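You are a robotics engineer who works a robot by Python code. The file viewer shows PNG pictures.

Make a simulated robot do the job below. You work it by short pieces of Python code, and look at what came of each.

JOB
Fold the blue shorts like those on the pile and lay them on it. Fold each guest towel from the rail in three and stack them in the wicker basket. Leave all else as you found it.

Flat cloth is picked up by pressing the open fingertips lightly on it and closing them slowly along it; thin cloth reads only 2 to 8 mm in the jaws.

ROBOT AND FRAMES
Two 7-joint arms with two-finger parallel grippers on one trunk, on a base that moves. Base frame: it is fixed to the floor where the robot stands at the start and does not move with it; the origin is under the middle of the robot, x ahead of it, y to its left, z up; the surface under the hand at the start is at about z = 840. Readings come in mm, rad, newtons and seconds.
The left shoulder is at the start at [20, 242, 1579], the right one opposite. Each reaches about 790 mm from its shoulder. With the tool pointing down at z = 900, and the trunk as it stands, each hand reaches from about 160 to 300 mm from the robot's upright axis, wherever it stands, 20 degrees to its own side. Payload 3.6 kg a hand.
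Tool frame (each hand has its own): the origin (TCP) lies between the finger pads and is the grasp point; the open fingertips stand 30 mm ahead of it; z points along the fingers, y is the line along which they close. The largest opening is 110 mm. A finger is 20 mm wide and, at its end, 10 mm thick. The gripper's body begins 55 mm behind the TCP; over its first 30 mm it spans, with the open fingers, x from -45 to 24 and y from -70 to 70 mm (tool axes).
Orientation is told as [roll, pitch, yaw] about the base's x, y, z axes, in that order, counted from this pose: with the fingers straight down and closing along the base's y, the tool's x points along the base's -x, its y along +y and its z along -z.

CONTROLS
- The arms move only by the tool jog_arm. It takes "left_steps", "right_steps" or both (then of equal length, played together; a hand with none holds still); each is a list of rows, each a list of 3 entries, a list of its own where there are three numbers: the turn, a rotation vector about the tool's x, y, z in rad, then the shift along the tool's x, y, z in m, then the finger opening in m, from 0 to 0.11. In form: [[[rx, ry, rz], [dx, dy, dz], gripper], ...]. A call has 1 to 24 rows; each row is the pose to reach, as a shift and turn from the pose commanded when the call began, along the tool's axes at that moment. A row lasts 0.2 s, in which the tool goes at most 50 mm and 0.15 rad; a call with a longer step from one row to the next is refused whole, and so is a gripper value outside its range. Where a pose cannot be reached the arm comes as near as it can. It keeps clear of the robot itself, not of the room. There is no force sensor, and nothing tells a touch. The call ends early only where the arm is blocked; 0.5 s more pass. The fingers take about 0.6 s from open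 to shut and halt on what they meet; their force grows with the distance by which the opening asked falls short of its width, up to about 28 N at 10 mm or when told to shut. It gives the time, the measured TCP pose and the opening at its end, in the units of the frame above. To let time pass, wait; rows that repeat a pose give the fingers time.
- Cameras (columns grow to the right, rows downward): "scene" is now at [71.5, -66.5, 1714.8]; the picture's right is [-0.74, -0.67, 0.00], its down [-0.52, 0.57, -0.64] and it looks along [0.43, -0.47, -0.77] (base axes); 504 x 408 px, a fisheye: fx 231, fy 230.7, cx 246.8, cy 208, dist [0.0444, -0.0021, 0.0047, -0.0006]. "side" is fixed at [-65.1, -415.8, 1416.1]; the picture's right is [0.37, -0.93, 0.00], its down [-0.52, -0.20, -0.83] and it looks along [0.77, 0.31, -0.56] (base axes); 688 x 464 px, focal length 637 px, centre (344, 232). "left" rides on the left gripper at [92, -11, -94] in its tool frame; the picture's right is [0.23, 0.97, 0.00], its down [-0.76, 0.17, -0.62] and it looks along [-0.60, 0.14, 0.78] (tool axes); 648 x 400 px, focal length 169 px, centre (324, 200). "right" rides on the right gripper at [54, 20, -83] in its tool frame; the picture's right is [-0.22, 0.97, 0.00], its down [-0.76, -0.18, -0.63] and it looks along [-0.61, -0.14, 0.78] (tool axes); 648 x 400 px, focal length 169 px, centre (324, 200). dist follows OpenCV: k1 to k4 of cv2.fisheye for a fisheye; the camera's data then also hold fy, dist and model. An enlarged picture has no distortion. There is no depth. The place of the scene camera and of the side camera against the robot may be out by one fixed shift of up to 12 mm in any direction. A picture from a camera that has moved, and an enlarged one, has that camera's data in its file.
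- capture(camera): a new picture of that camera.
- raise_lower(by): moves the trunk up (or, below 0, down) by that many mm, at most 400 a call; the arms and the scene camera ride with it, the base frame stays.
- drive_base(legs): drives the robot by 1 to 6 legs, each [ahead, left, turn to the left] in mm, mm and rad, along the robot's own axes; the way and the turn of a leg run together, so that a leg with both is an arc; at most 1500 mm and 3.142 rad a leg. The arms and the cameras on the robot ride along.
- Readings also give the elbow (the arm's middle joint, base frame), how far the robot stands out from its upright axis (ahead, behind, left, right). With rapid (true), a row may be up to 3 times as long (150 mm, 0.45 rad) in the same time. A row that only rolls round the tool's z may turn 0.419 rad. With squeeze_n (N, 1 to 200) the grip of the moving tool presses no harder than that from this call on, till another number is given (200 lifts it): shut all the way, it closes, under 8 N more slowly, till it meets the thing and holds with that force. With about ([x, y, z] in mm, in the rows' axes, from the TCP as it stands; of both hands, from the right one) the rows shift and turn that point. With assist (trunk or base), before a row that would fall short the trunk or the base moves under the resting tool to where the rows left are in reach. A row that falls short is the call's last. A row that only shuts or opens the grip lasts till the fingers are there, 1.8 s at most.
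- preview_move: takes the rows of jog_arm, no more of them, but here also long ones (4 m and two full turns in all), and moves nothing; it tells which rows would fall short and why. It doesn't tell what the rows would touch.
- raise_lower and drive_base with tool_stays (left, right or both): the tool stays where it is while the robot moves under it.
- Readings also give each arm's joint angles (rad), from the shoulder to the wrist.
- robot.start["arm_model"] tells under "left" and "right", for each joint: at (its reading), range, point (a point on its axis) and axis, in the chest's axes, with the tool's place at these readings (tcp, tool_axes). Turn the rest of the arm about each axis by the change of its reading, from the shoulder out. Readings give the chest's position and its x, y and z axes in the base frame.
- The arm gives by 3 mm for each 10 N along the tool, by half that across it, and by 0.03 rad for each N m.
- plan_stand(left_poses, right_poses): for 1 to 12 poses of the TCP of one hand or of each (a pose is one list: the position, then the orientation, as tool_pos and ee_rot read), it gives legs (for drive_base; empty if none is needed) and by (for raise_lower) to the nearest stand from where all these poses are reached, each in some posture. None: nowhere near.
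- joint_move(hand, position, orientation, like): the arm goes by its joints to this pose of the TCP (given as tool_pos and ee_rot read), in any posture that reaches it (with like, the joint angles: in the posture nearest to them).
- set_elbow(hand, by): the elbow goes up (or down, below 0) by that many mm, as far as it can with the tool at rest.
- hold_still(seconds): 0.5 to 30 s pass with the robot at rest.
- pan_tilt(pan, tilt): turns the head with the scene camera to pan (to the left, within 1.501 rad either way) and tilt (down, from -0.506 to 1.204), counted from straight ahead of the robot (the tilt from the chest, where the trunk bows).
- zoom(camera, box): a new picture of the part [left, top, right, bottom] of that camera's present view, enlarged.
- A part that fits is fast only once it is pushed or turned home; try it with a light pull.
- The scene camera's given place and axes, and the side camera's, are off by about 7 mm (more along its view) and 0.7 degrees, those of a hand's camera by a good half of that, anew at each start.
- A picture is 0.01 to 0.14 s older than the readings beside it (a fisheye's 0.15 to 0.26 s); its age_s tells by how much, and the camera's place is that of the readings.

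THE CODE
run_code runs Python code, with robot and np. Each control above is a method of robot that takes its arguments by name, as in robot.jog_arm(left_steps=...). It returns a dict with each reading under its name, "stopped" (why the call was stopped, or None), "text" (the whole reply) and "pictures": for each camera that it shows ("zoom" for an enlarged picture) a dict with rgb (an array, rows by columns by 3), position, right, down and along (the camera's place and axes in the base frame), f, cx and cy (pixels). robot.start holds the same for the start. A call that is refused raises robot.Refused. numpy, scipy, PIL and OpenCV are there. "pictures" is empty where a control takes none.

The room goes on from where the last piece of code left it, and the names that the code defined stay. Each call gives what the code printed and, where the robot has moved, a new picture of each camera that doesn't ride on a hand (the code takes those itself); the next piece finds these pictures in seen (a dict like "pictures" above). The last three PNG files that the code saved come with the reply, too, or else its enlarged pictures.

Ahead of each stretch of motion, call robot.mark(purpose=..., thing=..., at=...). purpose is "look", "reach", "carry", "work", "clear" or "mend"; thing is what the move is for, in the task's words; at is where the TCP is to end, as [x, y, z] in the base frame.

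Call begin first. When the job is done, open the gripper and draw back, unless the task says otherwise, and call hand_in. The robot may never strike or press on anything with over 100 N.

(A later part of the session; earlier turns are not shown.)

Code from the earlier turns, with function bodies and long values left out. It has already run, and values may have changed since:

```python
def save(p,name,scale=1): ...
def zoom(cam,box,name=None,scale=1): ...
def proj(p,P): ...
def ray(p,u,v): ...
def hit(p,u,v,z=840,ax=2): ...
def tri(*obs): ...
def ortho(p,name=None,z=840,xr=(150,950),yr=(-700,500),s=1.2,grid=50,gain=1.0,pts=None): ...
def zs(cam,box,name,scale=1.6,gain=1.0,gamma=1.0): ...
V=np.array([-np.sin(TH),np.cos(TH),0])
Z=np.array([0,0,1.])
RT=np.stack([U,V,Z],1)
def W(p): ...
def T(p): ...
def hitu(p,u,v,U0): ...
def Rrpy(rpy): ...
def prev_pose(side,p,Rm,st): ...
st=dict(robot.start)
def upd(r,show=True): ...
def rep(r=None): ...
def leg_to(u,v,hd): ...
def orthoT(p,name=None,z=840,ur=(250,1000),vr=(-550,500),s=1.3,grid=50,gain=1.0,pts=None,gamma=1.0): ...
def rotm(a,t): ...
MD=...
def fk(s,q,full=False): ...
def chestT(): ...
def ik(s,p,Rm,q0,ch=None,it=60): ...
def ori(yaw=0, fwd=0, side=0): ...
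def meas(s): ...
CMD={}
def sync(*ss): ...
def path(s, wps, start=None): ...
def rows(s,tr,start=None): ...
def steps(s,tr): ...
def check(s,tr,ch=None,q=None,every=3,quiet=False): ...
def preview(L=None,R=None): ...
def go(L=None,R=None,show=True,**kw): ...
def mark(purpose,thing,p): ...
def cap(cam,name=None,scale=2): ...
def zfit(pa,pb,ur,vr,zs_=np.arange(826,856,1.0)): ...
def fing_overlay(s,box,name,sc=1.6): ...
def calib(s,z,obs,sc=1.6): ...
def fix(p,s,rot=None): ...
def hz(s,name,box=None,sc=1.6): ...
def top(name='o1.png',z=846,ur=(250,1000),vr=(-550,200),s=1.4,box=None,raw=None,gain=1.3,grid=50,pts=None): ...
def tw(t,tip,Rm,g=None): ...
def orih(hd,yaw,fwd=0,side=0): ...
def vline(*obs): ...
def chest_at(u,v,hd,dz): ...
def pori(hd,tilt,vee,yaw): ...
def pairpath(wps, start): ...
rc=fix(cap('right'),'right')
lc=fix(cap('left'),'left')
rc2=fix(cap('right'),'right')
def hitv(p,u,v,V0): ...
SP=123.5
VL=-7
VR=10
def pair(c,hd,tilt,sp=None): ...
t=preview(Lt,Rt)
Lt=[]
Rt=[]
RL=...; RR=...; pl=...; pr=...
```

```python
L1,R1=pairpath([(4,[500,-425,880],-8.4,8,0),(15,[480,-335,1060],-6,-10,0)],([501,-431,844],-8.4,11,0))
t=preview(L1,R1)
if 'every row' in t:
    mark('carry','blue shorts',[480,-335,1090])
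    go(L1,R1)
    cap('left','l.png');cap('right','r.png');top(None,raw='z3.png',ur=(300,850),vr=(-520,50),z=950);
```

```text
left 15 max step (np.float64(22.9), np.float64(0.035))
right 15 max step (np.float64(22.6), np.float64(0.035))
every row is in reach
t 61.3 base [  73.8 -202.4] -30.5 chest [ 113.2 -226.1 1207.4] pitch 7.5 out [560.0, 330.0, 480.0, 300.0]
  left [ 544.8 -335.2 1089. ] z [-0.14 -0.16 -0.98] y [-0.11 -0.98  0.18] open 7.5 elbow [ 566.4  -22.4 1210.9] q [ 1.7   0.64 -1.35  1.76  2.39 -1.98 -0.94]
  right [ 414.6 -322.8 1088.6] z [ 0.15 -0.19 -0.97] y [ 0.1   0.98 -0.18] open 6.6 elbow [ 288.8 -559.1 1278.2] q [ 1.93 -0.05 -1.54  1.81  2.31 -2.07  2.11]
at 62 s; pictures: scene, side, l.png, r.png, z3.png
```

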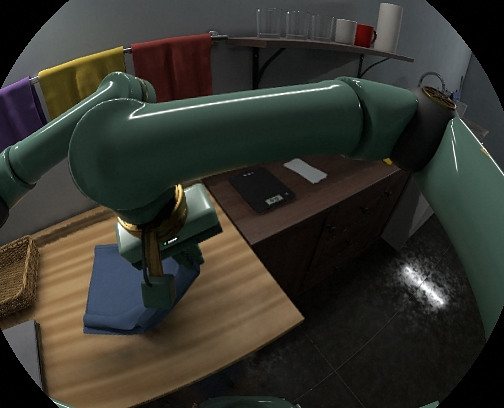

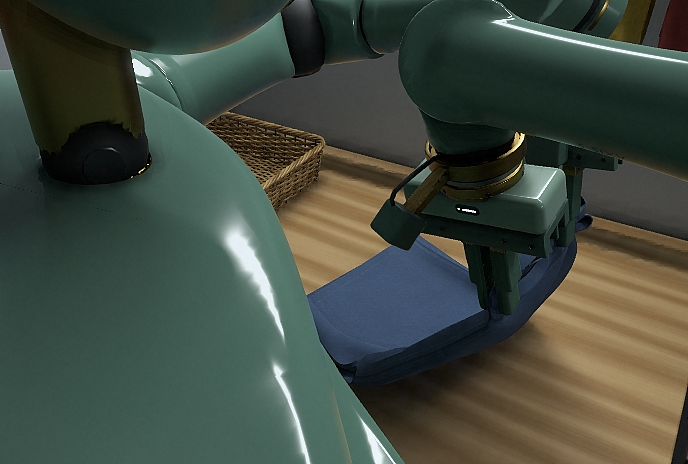

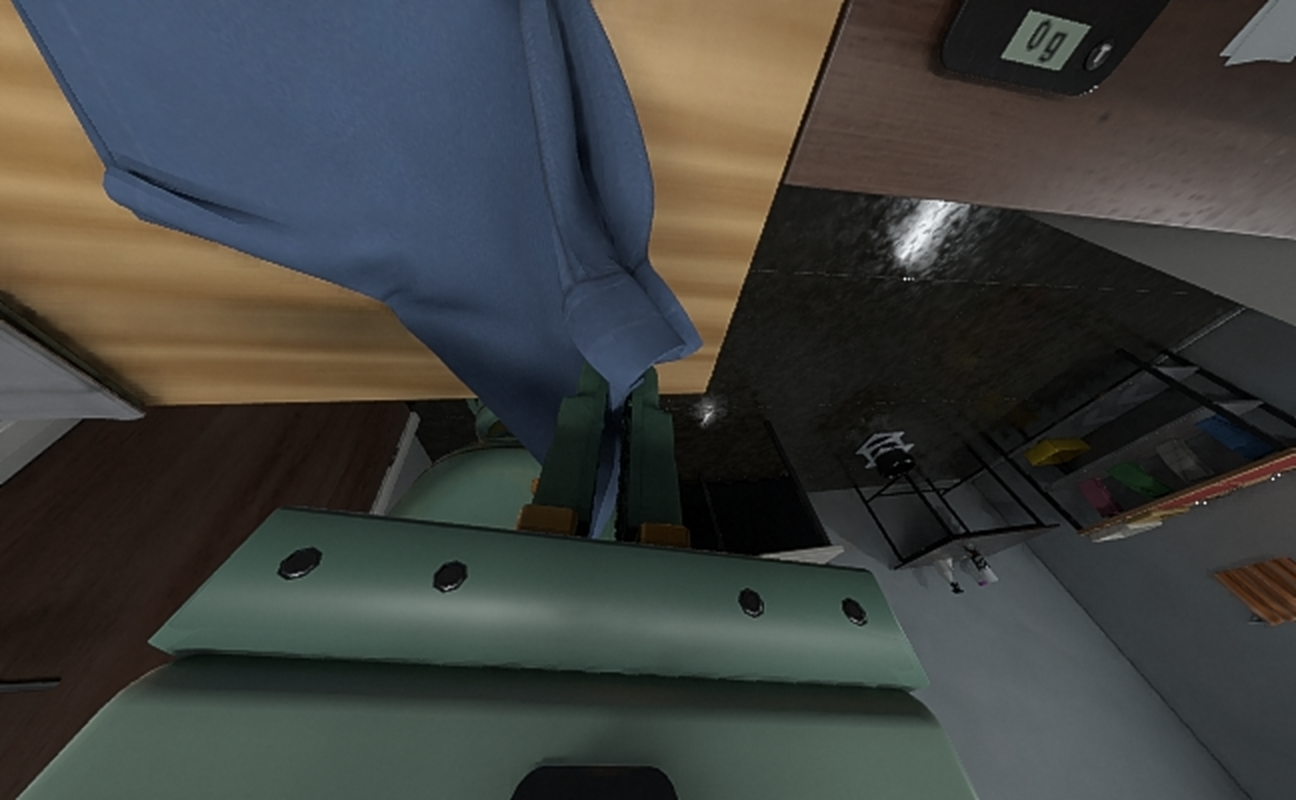

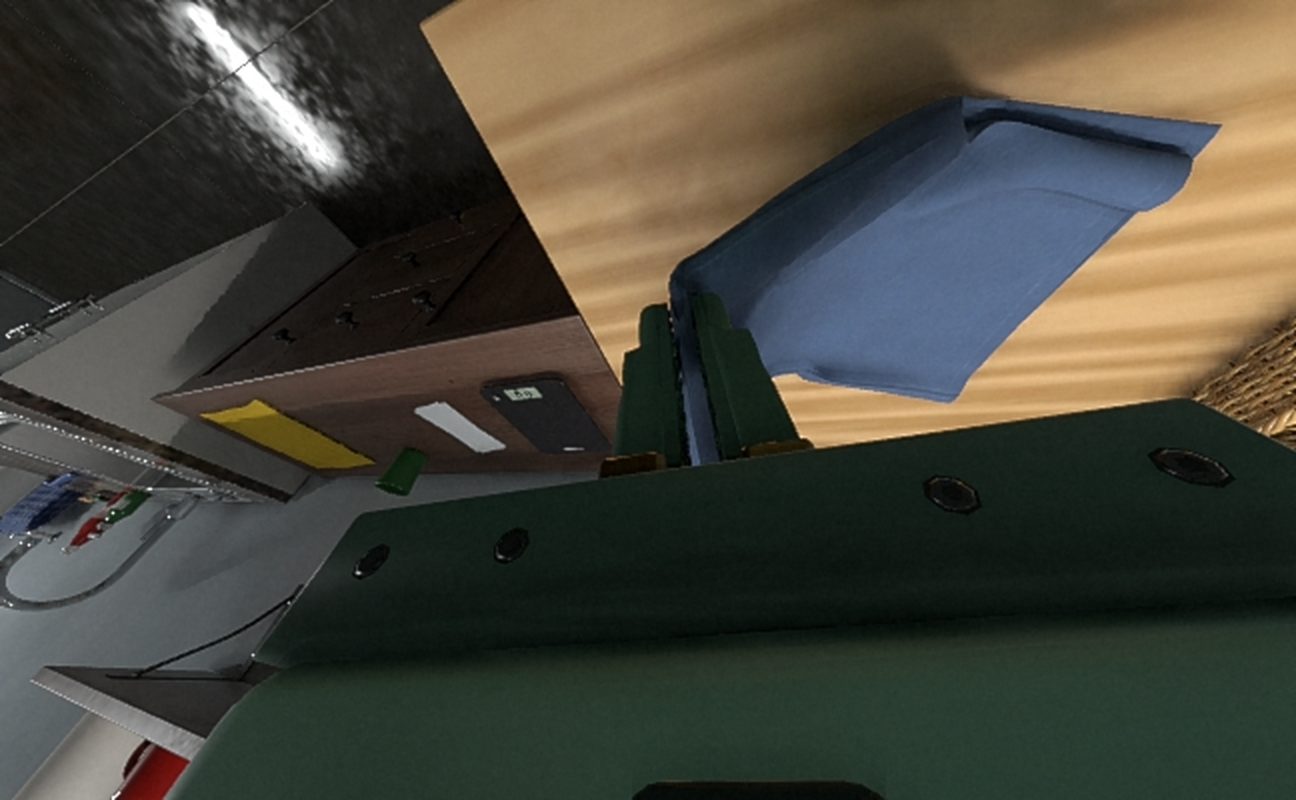

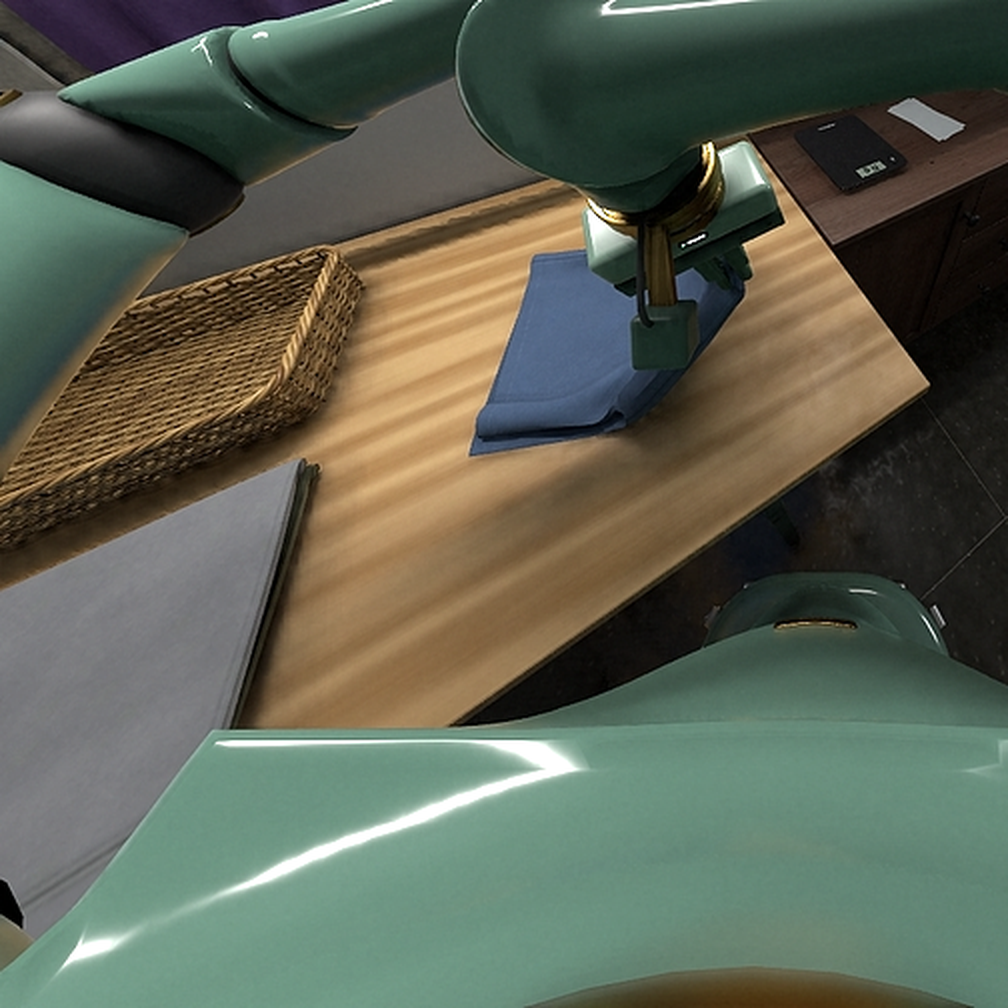

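```python
mark('carry','blue shorts',[480,-345,1355])
upd(robot.raise_lower(by=265));sync()
def pstate():
    tl=CMD['left'][0]+30*CMD['left'][1][:,2];tr=CMD['right'][0]+30*CMD['right'][1][:,2]
    d=tl-tr;hd=np.degrees(np.arctan2(d[1],d[0]));y=CMD['right'][1][:,1]
    return (tl+tr)/2,hd,np.degrees(np.arcsin(y[2])),np.linalg.norm(d)
c,hd,tl,sp=pstate();print(c,hd,tl,sp)
L2,R2=pairpath([(18,[490,-350,1335],42,-50,0)],(c,hd,tl,0))
check('left',L2,every=6);check('right',R2,every=6);preview(L2,R2)
cap('left','l.png');cap('right','r.png');
```

```text
t 65.3 base [  73.8 -202.4] -30.5 chest [  76.2 -204.1 1472.3] pitch 0.6 out [570.0, 330.0, 460.0, 300.0]
  left [ 545.8 -336.4 1352.7] z [-0.14 -0.16 -0.98] y [-0.1  -0.98  0.18] open 7.5 elbow [ 528.3  -25.5 1478.2] q [ 1.58  0.56 -1.35  1.55  2.37 -2.   -1.06]
  right [ 415.5 -323.3 1352.9] z [ 0.15 -0.19 -0.97] y [ 0.1   0.98 -0.17] open 6.6 elbow [ 226.5 -514.8 1624.9] q [ 2.12 -0.08 -1.87  1.69  2.32 -1.56  1.67]
[ 480.87745226 -335.04415766 1323.59126737] -5.836792270610575 -9.879044146436815 122.08325314413244
   l 6 [ 547. -319. 1355.] err 0.0 0.0 elb [ 527.   30. 1457.] q [ 1.48  0.74 -1.25  1.78  2.16 -1.74 -0.93]
   l 12 [ 536. -298. 1355.] err 0.0 0.0 elb [ 510.   97. 1435.] q [ 1.34  0.95 -1.18  2.15  1.68 -1.41 -0.56]
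   l 18 [ 523. -289. 1354.] err 0.0 0.0 elb [ 502.  112. 1420.] q [ 1.25  0.99 -1.19  2.38  1.24 -1.43 -0.11]
   r 6 [ 416. -338. 1354.] err 0.2 0.0 elb [ 228. -503. 1631.] q [ 2.15 -0.11 -1.89  1.73  2.25 -1.65  1.53]
   r 12 [ 420. -361. 1355.] err 0.0 0.0 elb [ 224. -505. 1636.] q [ 2.17 -0.1  -1.93  1.91  1.97 -1.7   1.4 ]
   r 18 [ 425. -378. 1354.] err 0.1 0.0 elb [ 220. -521. 1633.] q [ 2.16 -0.05 -1.99  2.06  1.67 -1.72  1.37]
left 18 max step (np.float64(4.1), np.float64(0.078))
right 18 max step (np.float64(4.1), np.float64(0.078))
every row is in reach
at 66 s; pictures: scene, side, l.png, r.png
```

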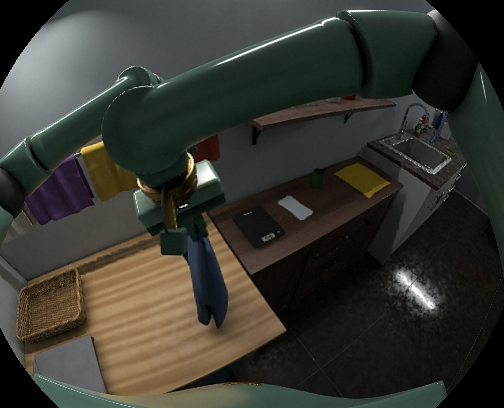

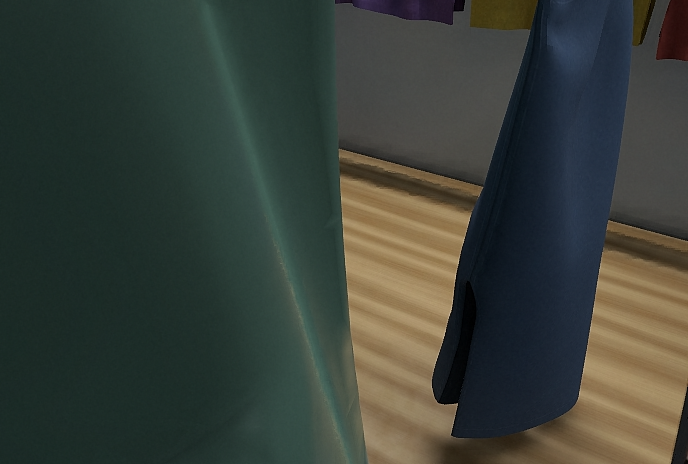

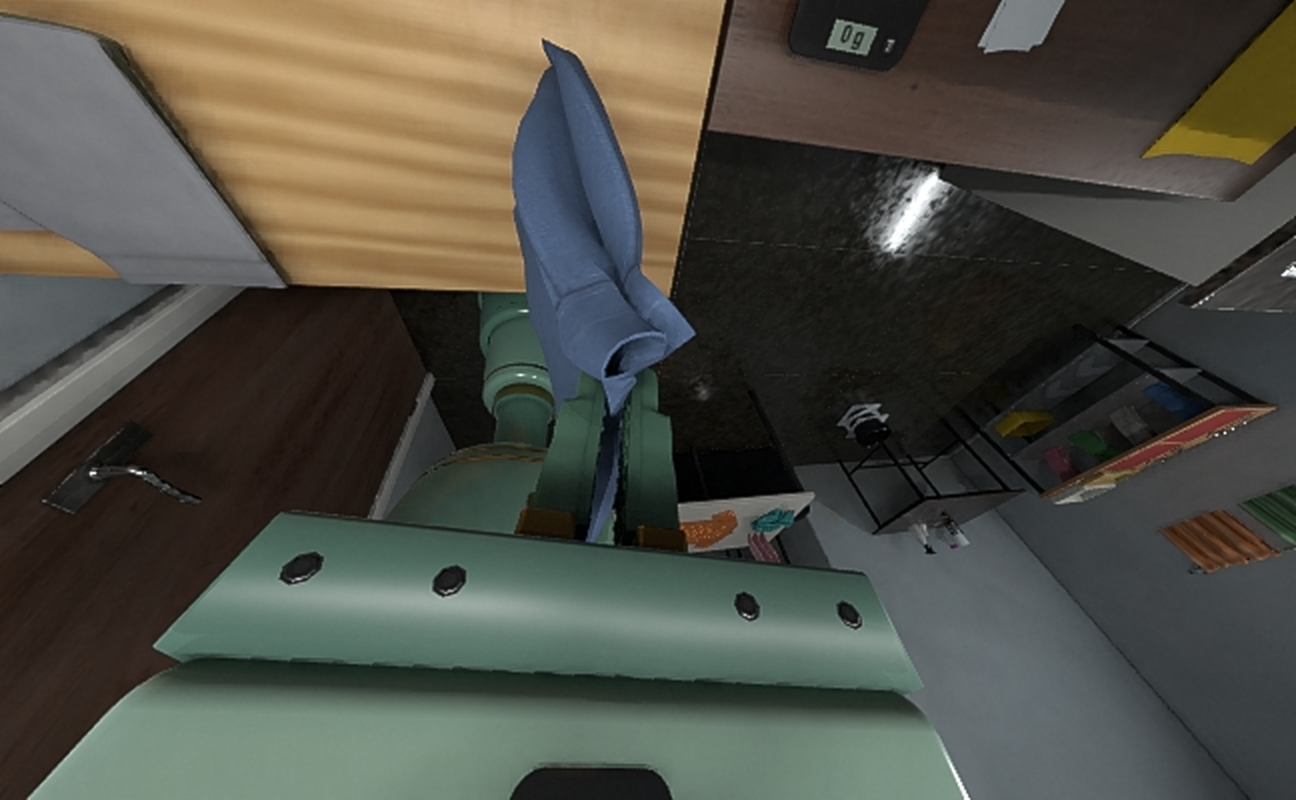

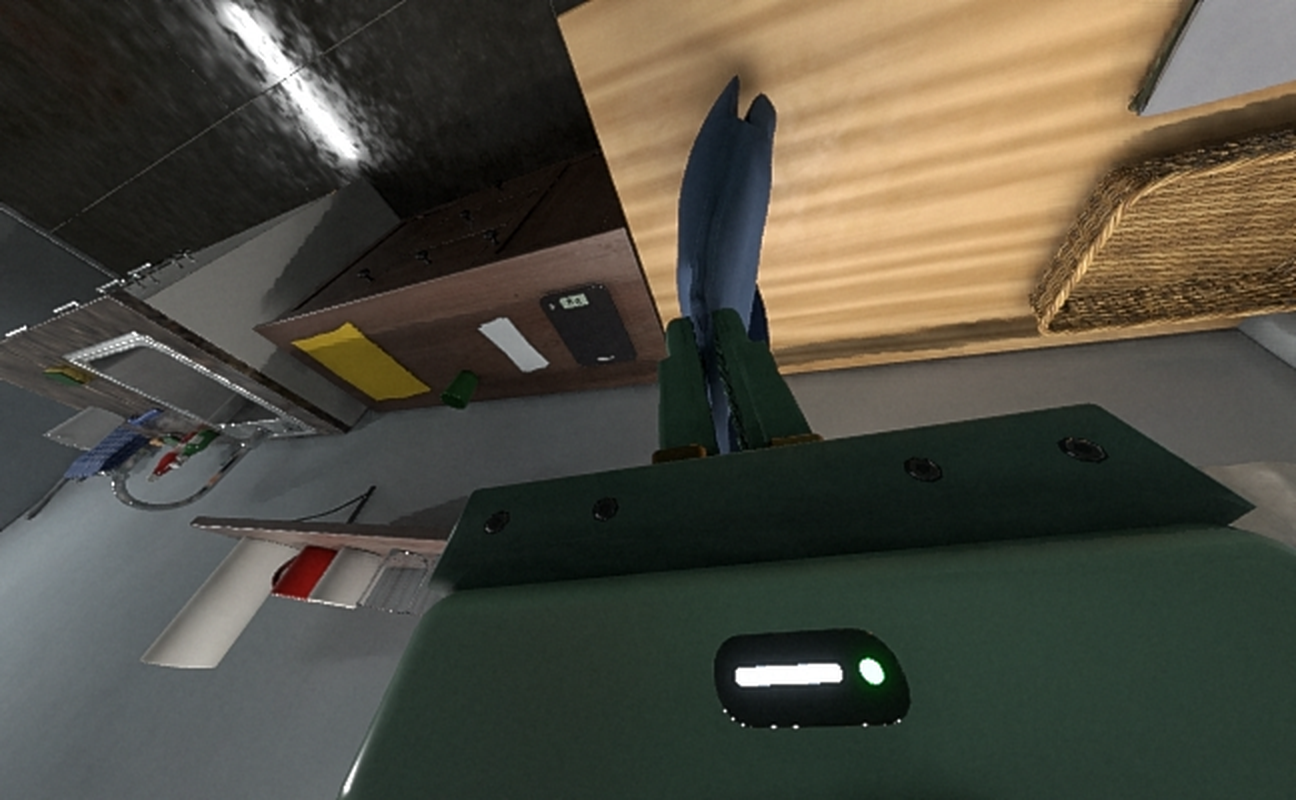

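```python
zq=zs('left',[540,200,648,310],'z1.png',1.6,1.6,0.7)
zq2=zs('left',[330,215,440,300],'z2.png',1.6,1.6,0.7)
o,d=ray(fix(cap('left'),'left'),1220/2,540/2);print(T(o),RT.T@d)
```

```text
[ 639.  -325.7 1425.9] [-0.3975733  -0.91581829 -0.05667748]
at 70 s; pictures: z1.png, z2.png
```

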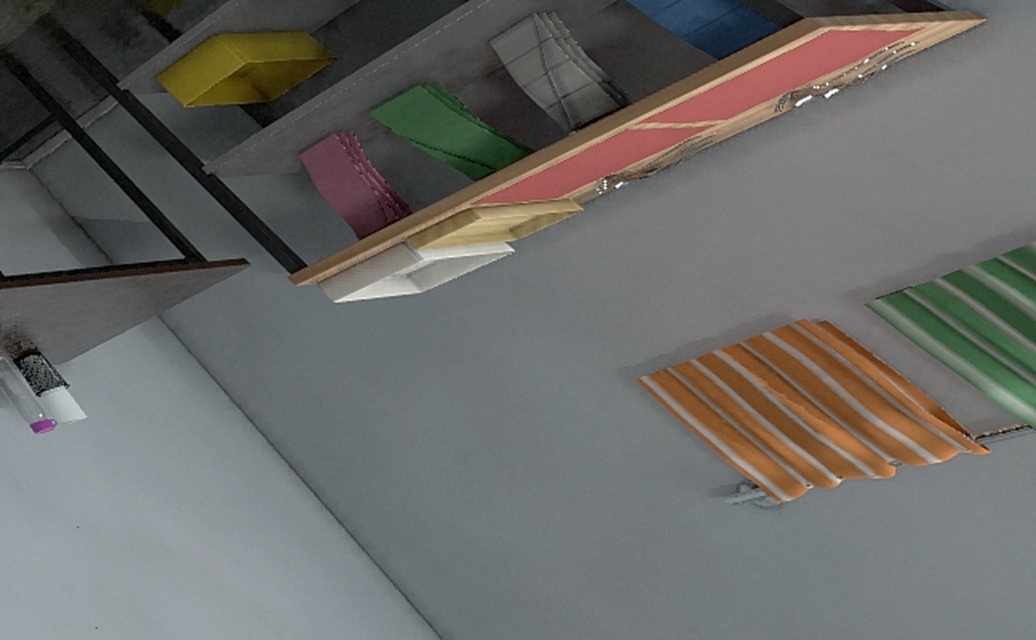

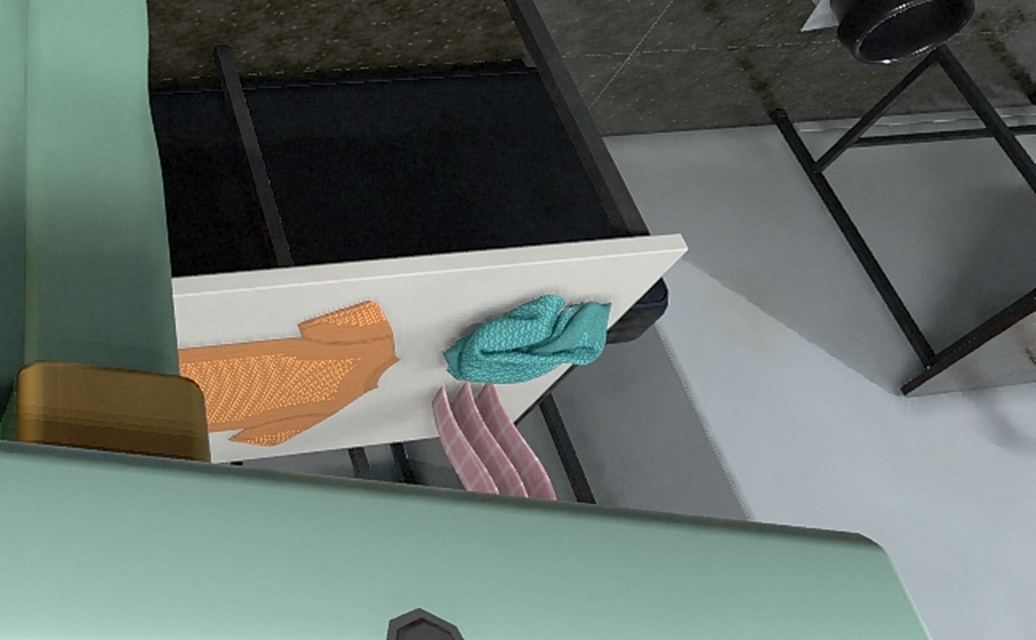

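```python
go(L2,R2)
def swivel(s,p,Rm,q0,ch=None,n=60,step=0.06):
    out=[]
    for sg in (1,-1):
        q=np.array(q0,float);prev=None
        for i in range(n):
            pp,RR_,pts,axs=fk(s,q,True);J=np.vstack([np.cross(axs,pp-pts).T/300,axs.T]);nv=np.linalg.svd(J)[2][-1]
            nv=nv*sg if prev is None else nv*np.sign(nv@prev);prev=nv
            q2=q+nv*step
            if (q2<MD[s]['rng'][:,0]+.03).any() or (q2>MD[s]['rng'][:,1]-.03).any(): break
            q,e,er,el,wr=ik(s,p,Rm,q2,ch)
            out.append((sg*(i+1),el.round(),q.round(2)))
    return sorted(out,key=lambda t:t[0])
for s in ('left','right'):
    for o in swivel(s,*CMD[s][:2],st[s+'_joint angles'])[::8]: print(s,o)
```

```text
t 76.4 base [  73.8 -202.4] -30.5 chest [  75.8 -203.8 1472.6] pitch 0.5 out [460.0, 330.0, 560.0, 300.0]
  left [ 523.  -289.2 1355.6] z [ 0.42 -0.65 -0.64] y [ 0.43 -0.48  0.77] open 7.0 elbow [ 501.4  110.7 1421. ] q [ 1.25  0.99 -1.18  2.38  1.25 -1.44 -0.11]
  right [ 423.9 -377.1 1354.6] z [ 0.63 -0.44 -0.63] y [-0.43  0.48 -0.77] open 6.5 elbow [ 220.  -523.  1630.1] q [ 2.15 -0.05 -1.98  2.07  1.67 -1.74  1.37]
left (-45, array([ 298., -181., 1226.]), array([ 0.48, -0.37,  0.1 ,  2.38,  1.3 , -2.83, -0.71]))
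left (-37, array([ 353., -102., 1208.]), array([ 0.48, -0.04, -0.07,  2.38,  1.41, -2.63, -0.49]))
left (-29, array([ 407.,  -26., 1225.]), array([ 0.53,  0.28, -0.24,  2.38,  1.41, -2.34, -0.39]))
left (-21, array([ 451.,   37., 1270.]), array([ 0.64,  0.57, -0.44,  2.38,  1.37, -2.04, -0.31]))
left (-13, array([ 481.,   81., 1329.]), array([ 0.82,  0.79, -0.69,  2.38,  1.32, -1.77, -0.23]))
left (-5, array([ 497.,  104., 1387.]), array([ 1.07,  0.94, -0.98,  2.38,  1.27, -1.55, -0.16]))
left (4, array([ 504.,  115., 1444.]), array([ 1.39,  1.02, -1.35,  2.38,  1.21, -1.35, -0.08]))
left (12, array([ 504.,  116., 1490.]), array([ 1.69,  1.03, -1.68,  2.38,  1.16, -1.2 , -0.01]))
left (20, array([ 500.,  111., 1537.]), array([ 1.98,  0.98, -2.01,  2.38,  1.08, -1.05,  0.09]))
left (28, array([ 489.,   96., 1589.]), array([ 2.24,  0.88, -2.31,  2.38,  0.96, -0.89,  0.24]))
right (-17, array([ 168., -385., 1712.]), array([ 2.65, -0.37, -2.29,  2.06,  1.65, -0.98,  1.3 ]))
right (-9, array([ 196., -458., 1686.]), array([ 2.42, -0.19, -2.16,  2.06,  1.65, -1.34,  1.33]))
right (-1, array([ 219., -517., 1637.]), array([ 2.18, -0.06, -2.  ,  2.06,  1.66, -1.69,  1.36]))
right (8, array([ 235., -560., 1563.]), array([ 1.89,  0.04, -1.8 ,  2.06,  1.69, -2.09,  1.4 ]))
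right (16, array([ 242., -576., 1492.]), array([ 1.64,  0.07, -1.61,  2.06,  1.75, -2.44,  1.46]))
right (24, array([ 241., -573., 1431.]), array([ 1.43,  0.07, -1.46,  2.06,  1.86, -2.81,  1.58]))
at 76 s; pictures: scene, side
```

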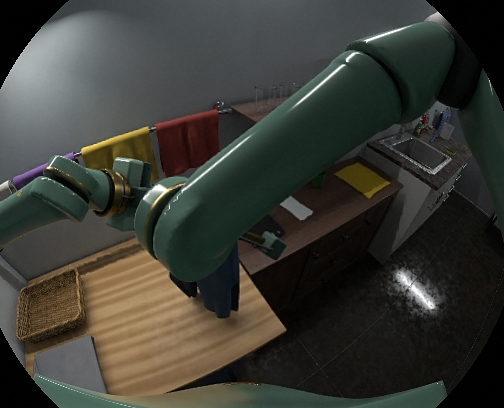

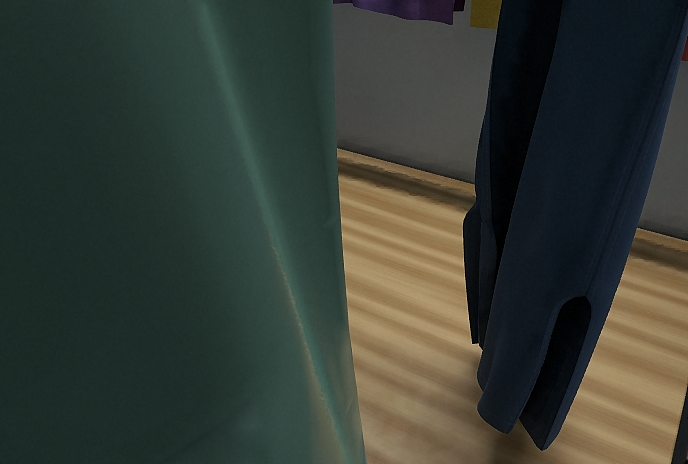

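```python
upd(robot.set_elbow(hand='left',by=-195));sync()
cap('left','l.png');cap('right','r.png');cap('side','s.png');
```

```text
t 79.4 base [  73.8 -202.4] -30.5 chest [  75.6 -203.8 1473.3] pitch 0.5 out [460.0, 330.0, 390.0, 300.0]
  left [ 522.6 -288.9 1355.3] z [ 0.42 -0.64 -0.64] y [ 0.43 -0.48  0.77] open 7.0 elbow [ 410.3  -22.8 1228.2] q [ 0.54  0.3  -0.25  2.38  1.41 -2.34 -0.37]
  right [ 424.  -377.4 1355.2] z [ 0.63 -0.44 -0.63] y [-0.43  0.48 -0.77] open 6.5 elbow [ 219.8 -522.9 1631. ] q [ 2.15 -0.05 -1.98  2.06  1.67 -1.74  1.37]
at 81 s; pictures: scene, side, l.png, r.png, s.png
```

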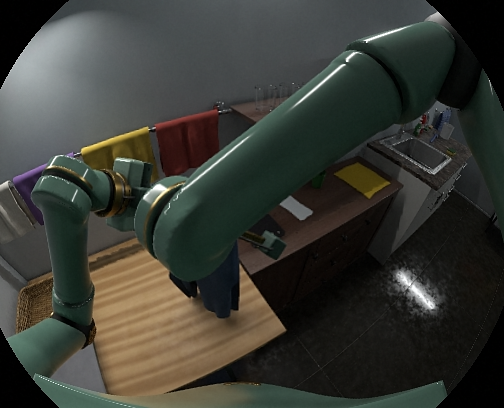

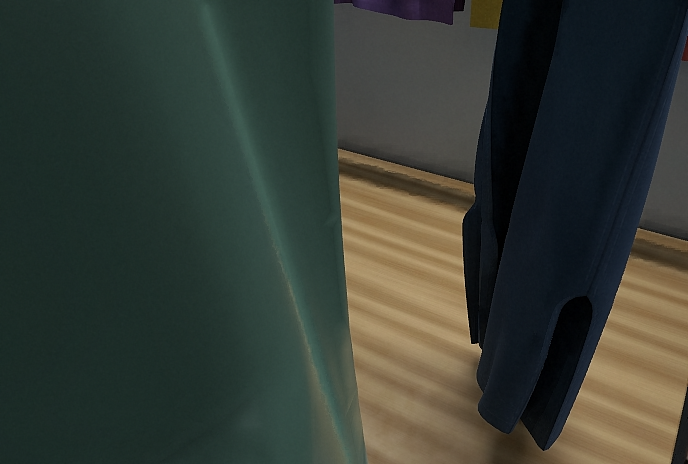

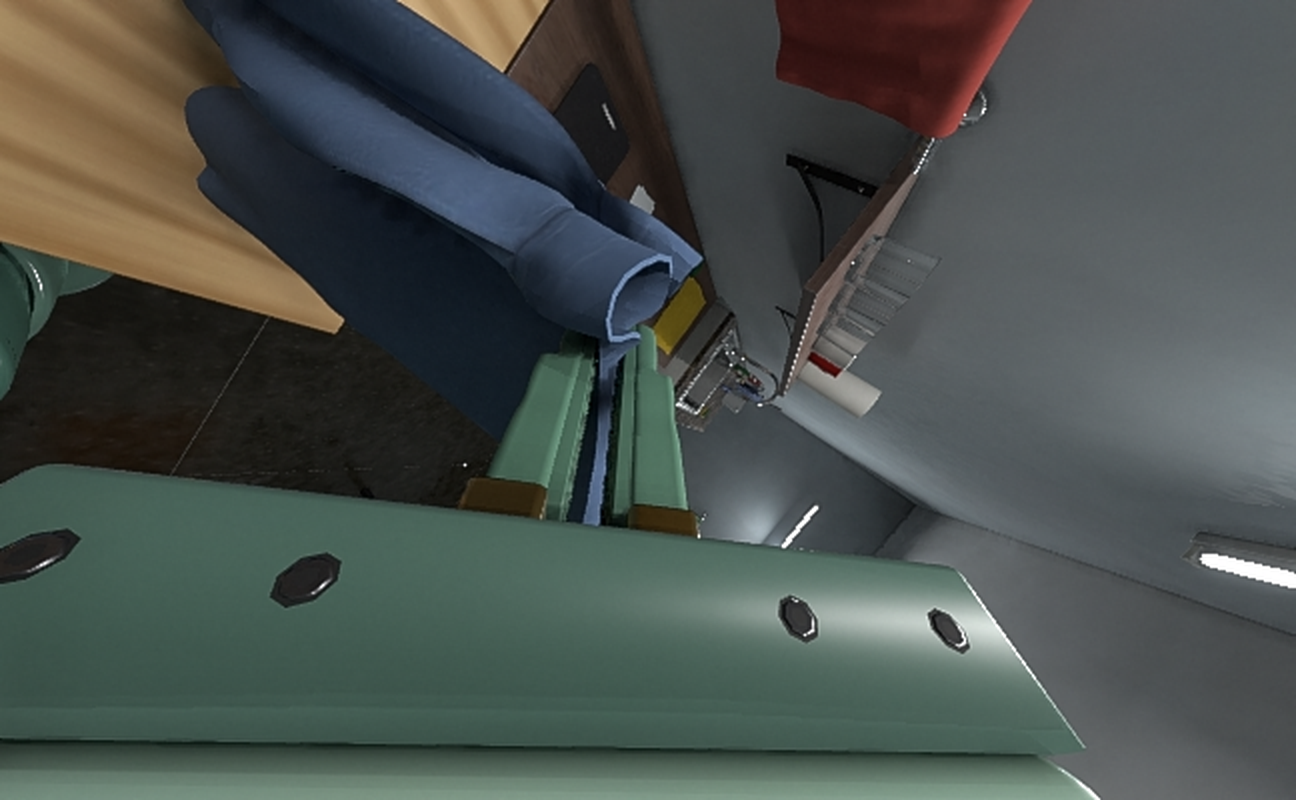

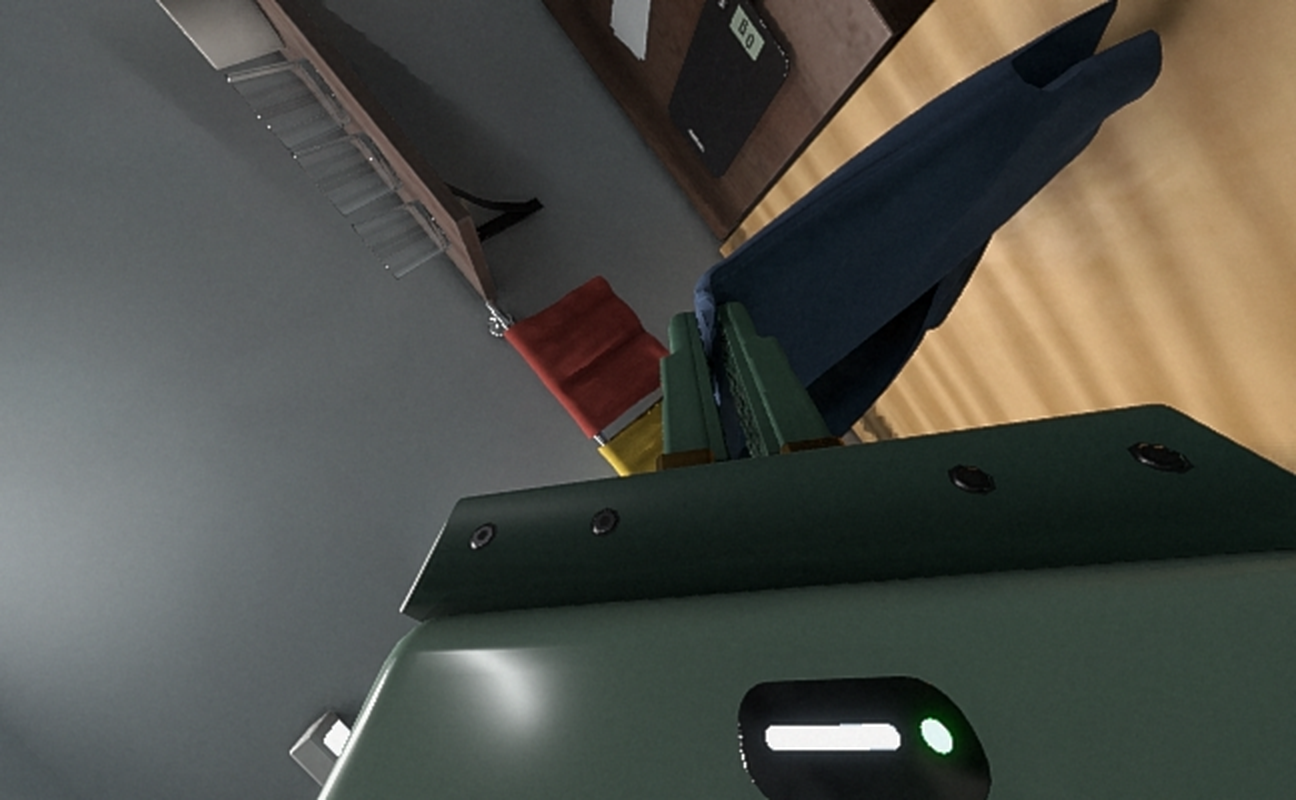

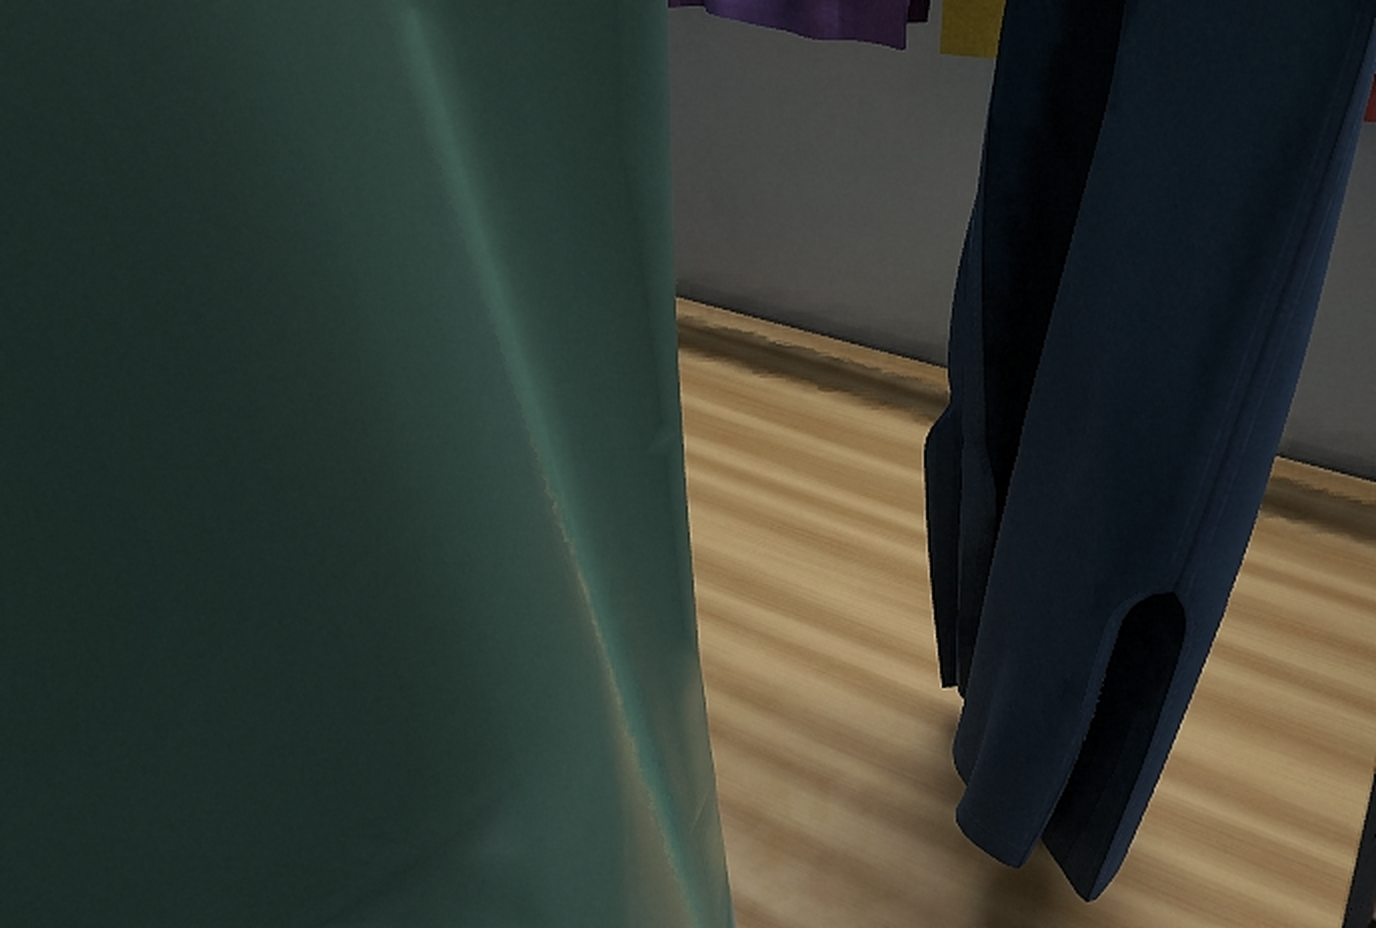

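```python
mark('carry','blue shorts',[400,215,1350])
upd(robot.drive_base(legs=[leg_to(35,-55,18)]),True)
upd(robot.pan_tilt(pan=0.3,tilt=0.95),False);sync()
print(pstate())
cap('side','s.png');top(None,raw='z3.png',ur=(300,750),vr=(50,470),z=950);
```

```text
t 83.4 base [ 36.3 -56. ] 19.0 chest [  36.5  -55.5 1473. ] pitch 0.5 out [460.0, 320.0, 390.0, 300.0]
  left [ 390.6  230.  1355.8] z [ 0.76 -0.09 -0.64] y [0.64 0.02 0.77] open 7.0 elbow [ 114.4  318.1 1228.1] q [ 0.54  0.3  -0.26  2.38  1.41 -2.33 -0.37]
  right [ 394.3   98.  1355.2] z [ 0.75  0.2  -0.63] y [-0.64 -0.02 -0.77] open 6.5 elbow [ 372.6 -150.9 1631.1] q [ 2.15 -0.05 -1.98  2.06  1.67 -1.74  1.37]
(array([ 415.09240479,  165.99758687, 1336.3456395 ]), np.float64(91.39752892562923), np.float64(-50.11612756914684), np.float64(123.4992909943829))
at 86 s; pictures: scene, side, s.png, z3.png
```

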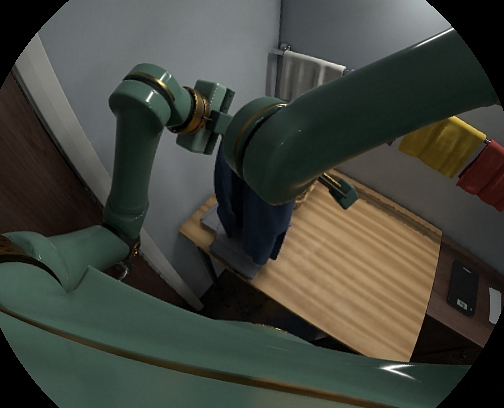

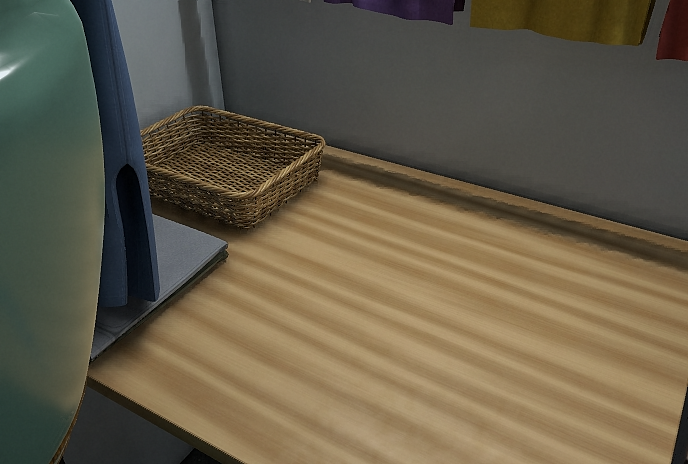

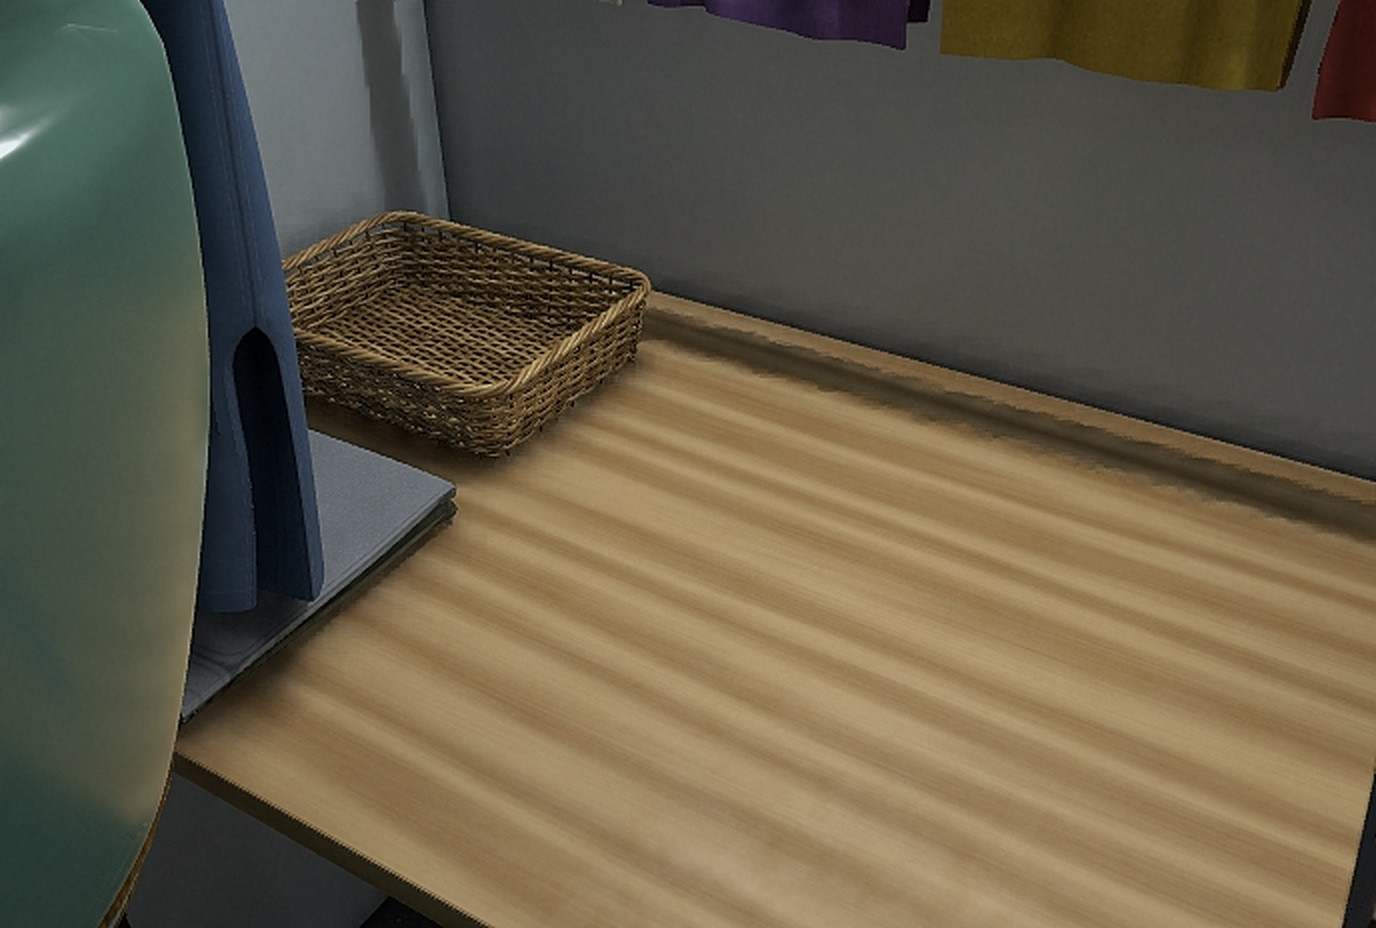

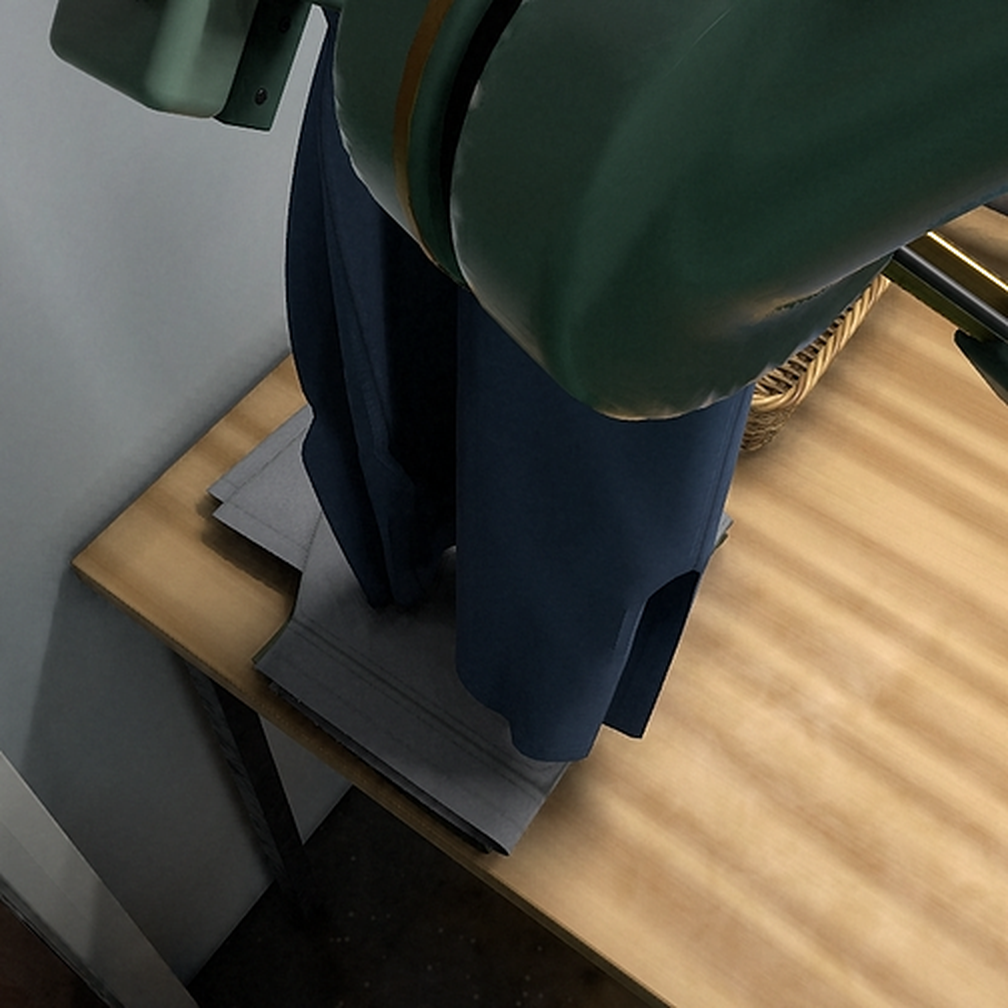

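```python
mark('carry','blue shorts',[255,195,990])
upd(robot.drive_base(legs=[leg_to(-140,-62,19)]));sync()
c,hd,tl,sp=pstate();print(c,hd,tl)
L3,R3=pairpath([(11,[250,190,1090],90,-48,0),(18,[300,202,965],90,-45,0)],(c,hd,tl,0))
check('left',L3);check('right',R3);preview(L3,R3)
top(None,raw='z3.png',ur=(150,600),vr=(50,470),z=950);
```

```text
t 87.7 base [-144.  -63.] 19.4 chest [-142.4  -61.5 1472.9] pitch 0.5 out [460.0, 320.0, 390.0, 300.0]
  left [ 211.   225.2 1356.2] z [ 0.77 -0.09 -0.64] y [0.64 0.02 0.77] open 7.0 elbow [ -63.9  311.7 1229. ] q [ 0.54  0.3  -0.26  2.38  1.41 -2.33 -0.37]
  right [ 215.2   93.  1355.6] z [ 0.75  0.2  -0.63] y [-0.64 -0.02 -0.77] open 6.5 elbow [ 196.3 -157.  1631. ] q [ 2.15 -0.05 -1.98  2.06  1.67 -1.74  1.37]
[ 235.78847237  160.72655656 1336.85713734] 91.69449346408912 -50.059676670203814
   l 3 [ 213.  232. 1307.] err 0.0 0.0 elb [ -98.  264. 1192.] q [ 0.35  0.18 -0.15  2.35  1.2  -2.17 -0.71]
   l 6 [ 217.  241. 1233.] err 0.0 0.0 elb [-147.  237. 1171.] q [ 0.15  0.14 -0.11  2.24  0.98 -1.83 -1.06]
   l 9 [ 223.  250. 1155.] err 0.0 0.0 elb [-181.  230. 1165.] q [ 0.04  0.16 -0.11  2.06  0.85 -1.49 -1.31]
   l 12 [ 232.  258. 1089.] err 0.0 0.0 elb [-187.  228. 1165.] q [ 0.02  0.16 -0.12  1.86  0.79 -1.24 -1.49]
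   l 15 [ 257.  264. 1027.] err 0.0 0.0 elb [-163.  230. 1167.] q [ 0.1   0.14 -0.15  1.57  0.76 -1.03 -1.64]
   l 18 [279. 267. 986.] err 0.0 0.0 elb [-133.  233. 1173.] q [ 0.2   0.12 -0.19  1.32  0.76 -0.88 -1.75]
   r 3 [ 216.   99. 1307.] err 0.0 0.0 elb [ 203. -134. 1595.] q [ 2.03 -0.11 -2.05  2.02  1.58 -1.76  1.45]
   r 6 [ 219.  109. 1233.] err 0.0 0.0 elb [ 213. -114. 1528.] q [ 1.81 -0.16 -2.15  1.91  1.43 -1.79  1.51]
   r 9 [ 224.  118. 1154.] err 0.0 0.0 elb [ 214. -107. 1452.] q [ 1.57 -0.19 -2.22  1.72  1.26 -1.77  1.48]
   r 12 [ 232.  125. 1089.] err 0.0 0.0 elb [ 203. -108. 1393.] q [ 1.37 -0.2  -2.26  1.52  1.09 -1.68  1.39]
   r 15 [ 257.  131. 1026.] err 0.0 0.0 elb [ 184. -112. 1345.] q [ 1.2  -0.21 -2.29  1.23  0.91 -1.46  1.22]
   r 18 [279. 135. 986.] err 0.0 0.0 elb [ 163. -110. 1315.] q [ 1.08 -0.24 -2.29  0.97  0.82 -1.25  1.08]
left 18 max step (np.float64(26.8), np.float64(0.012))
right 18 max step (np.float64(26.8), np.float64(0.009))
every row is in reach
at 88 s; pictures: scene, side, z3.png
```

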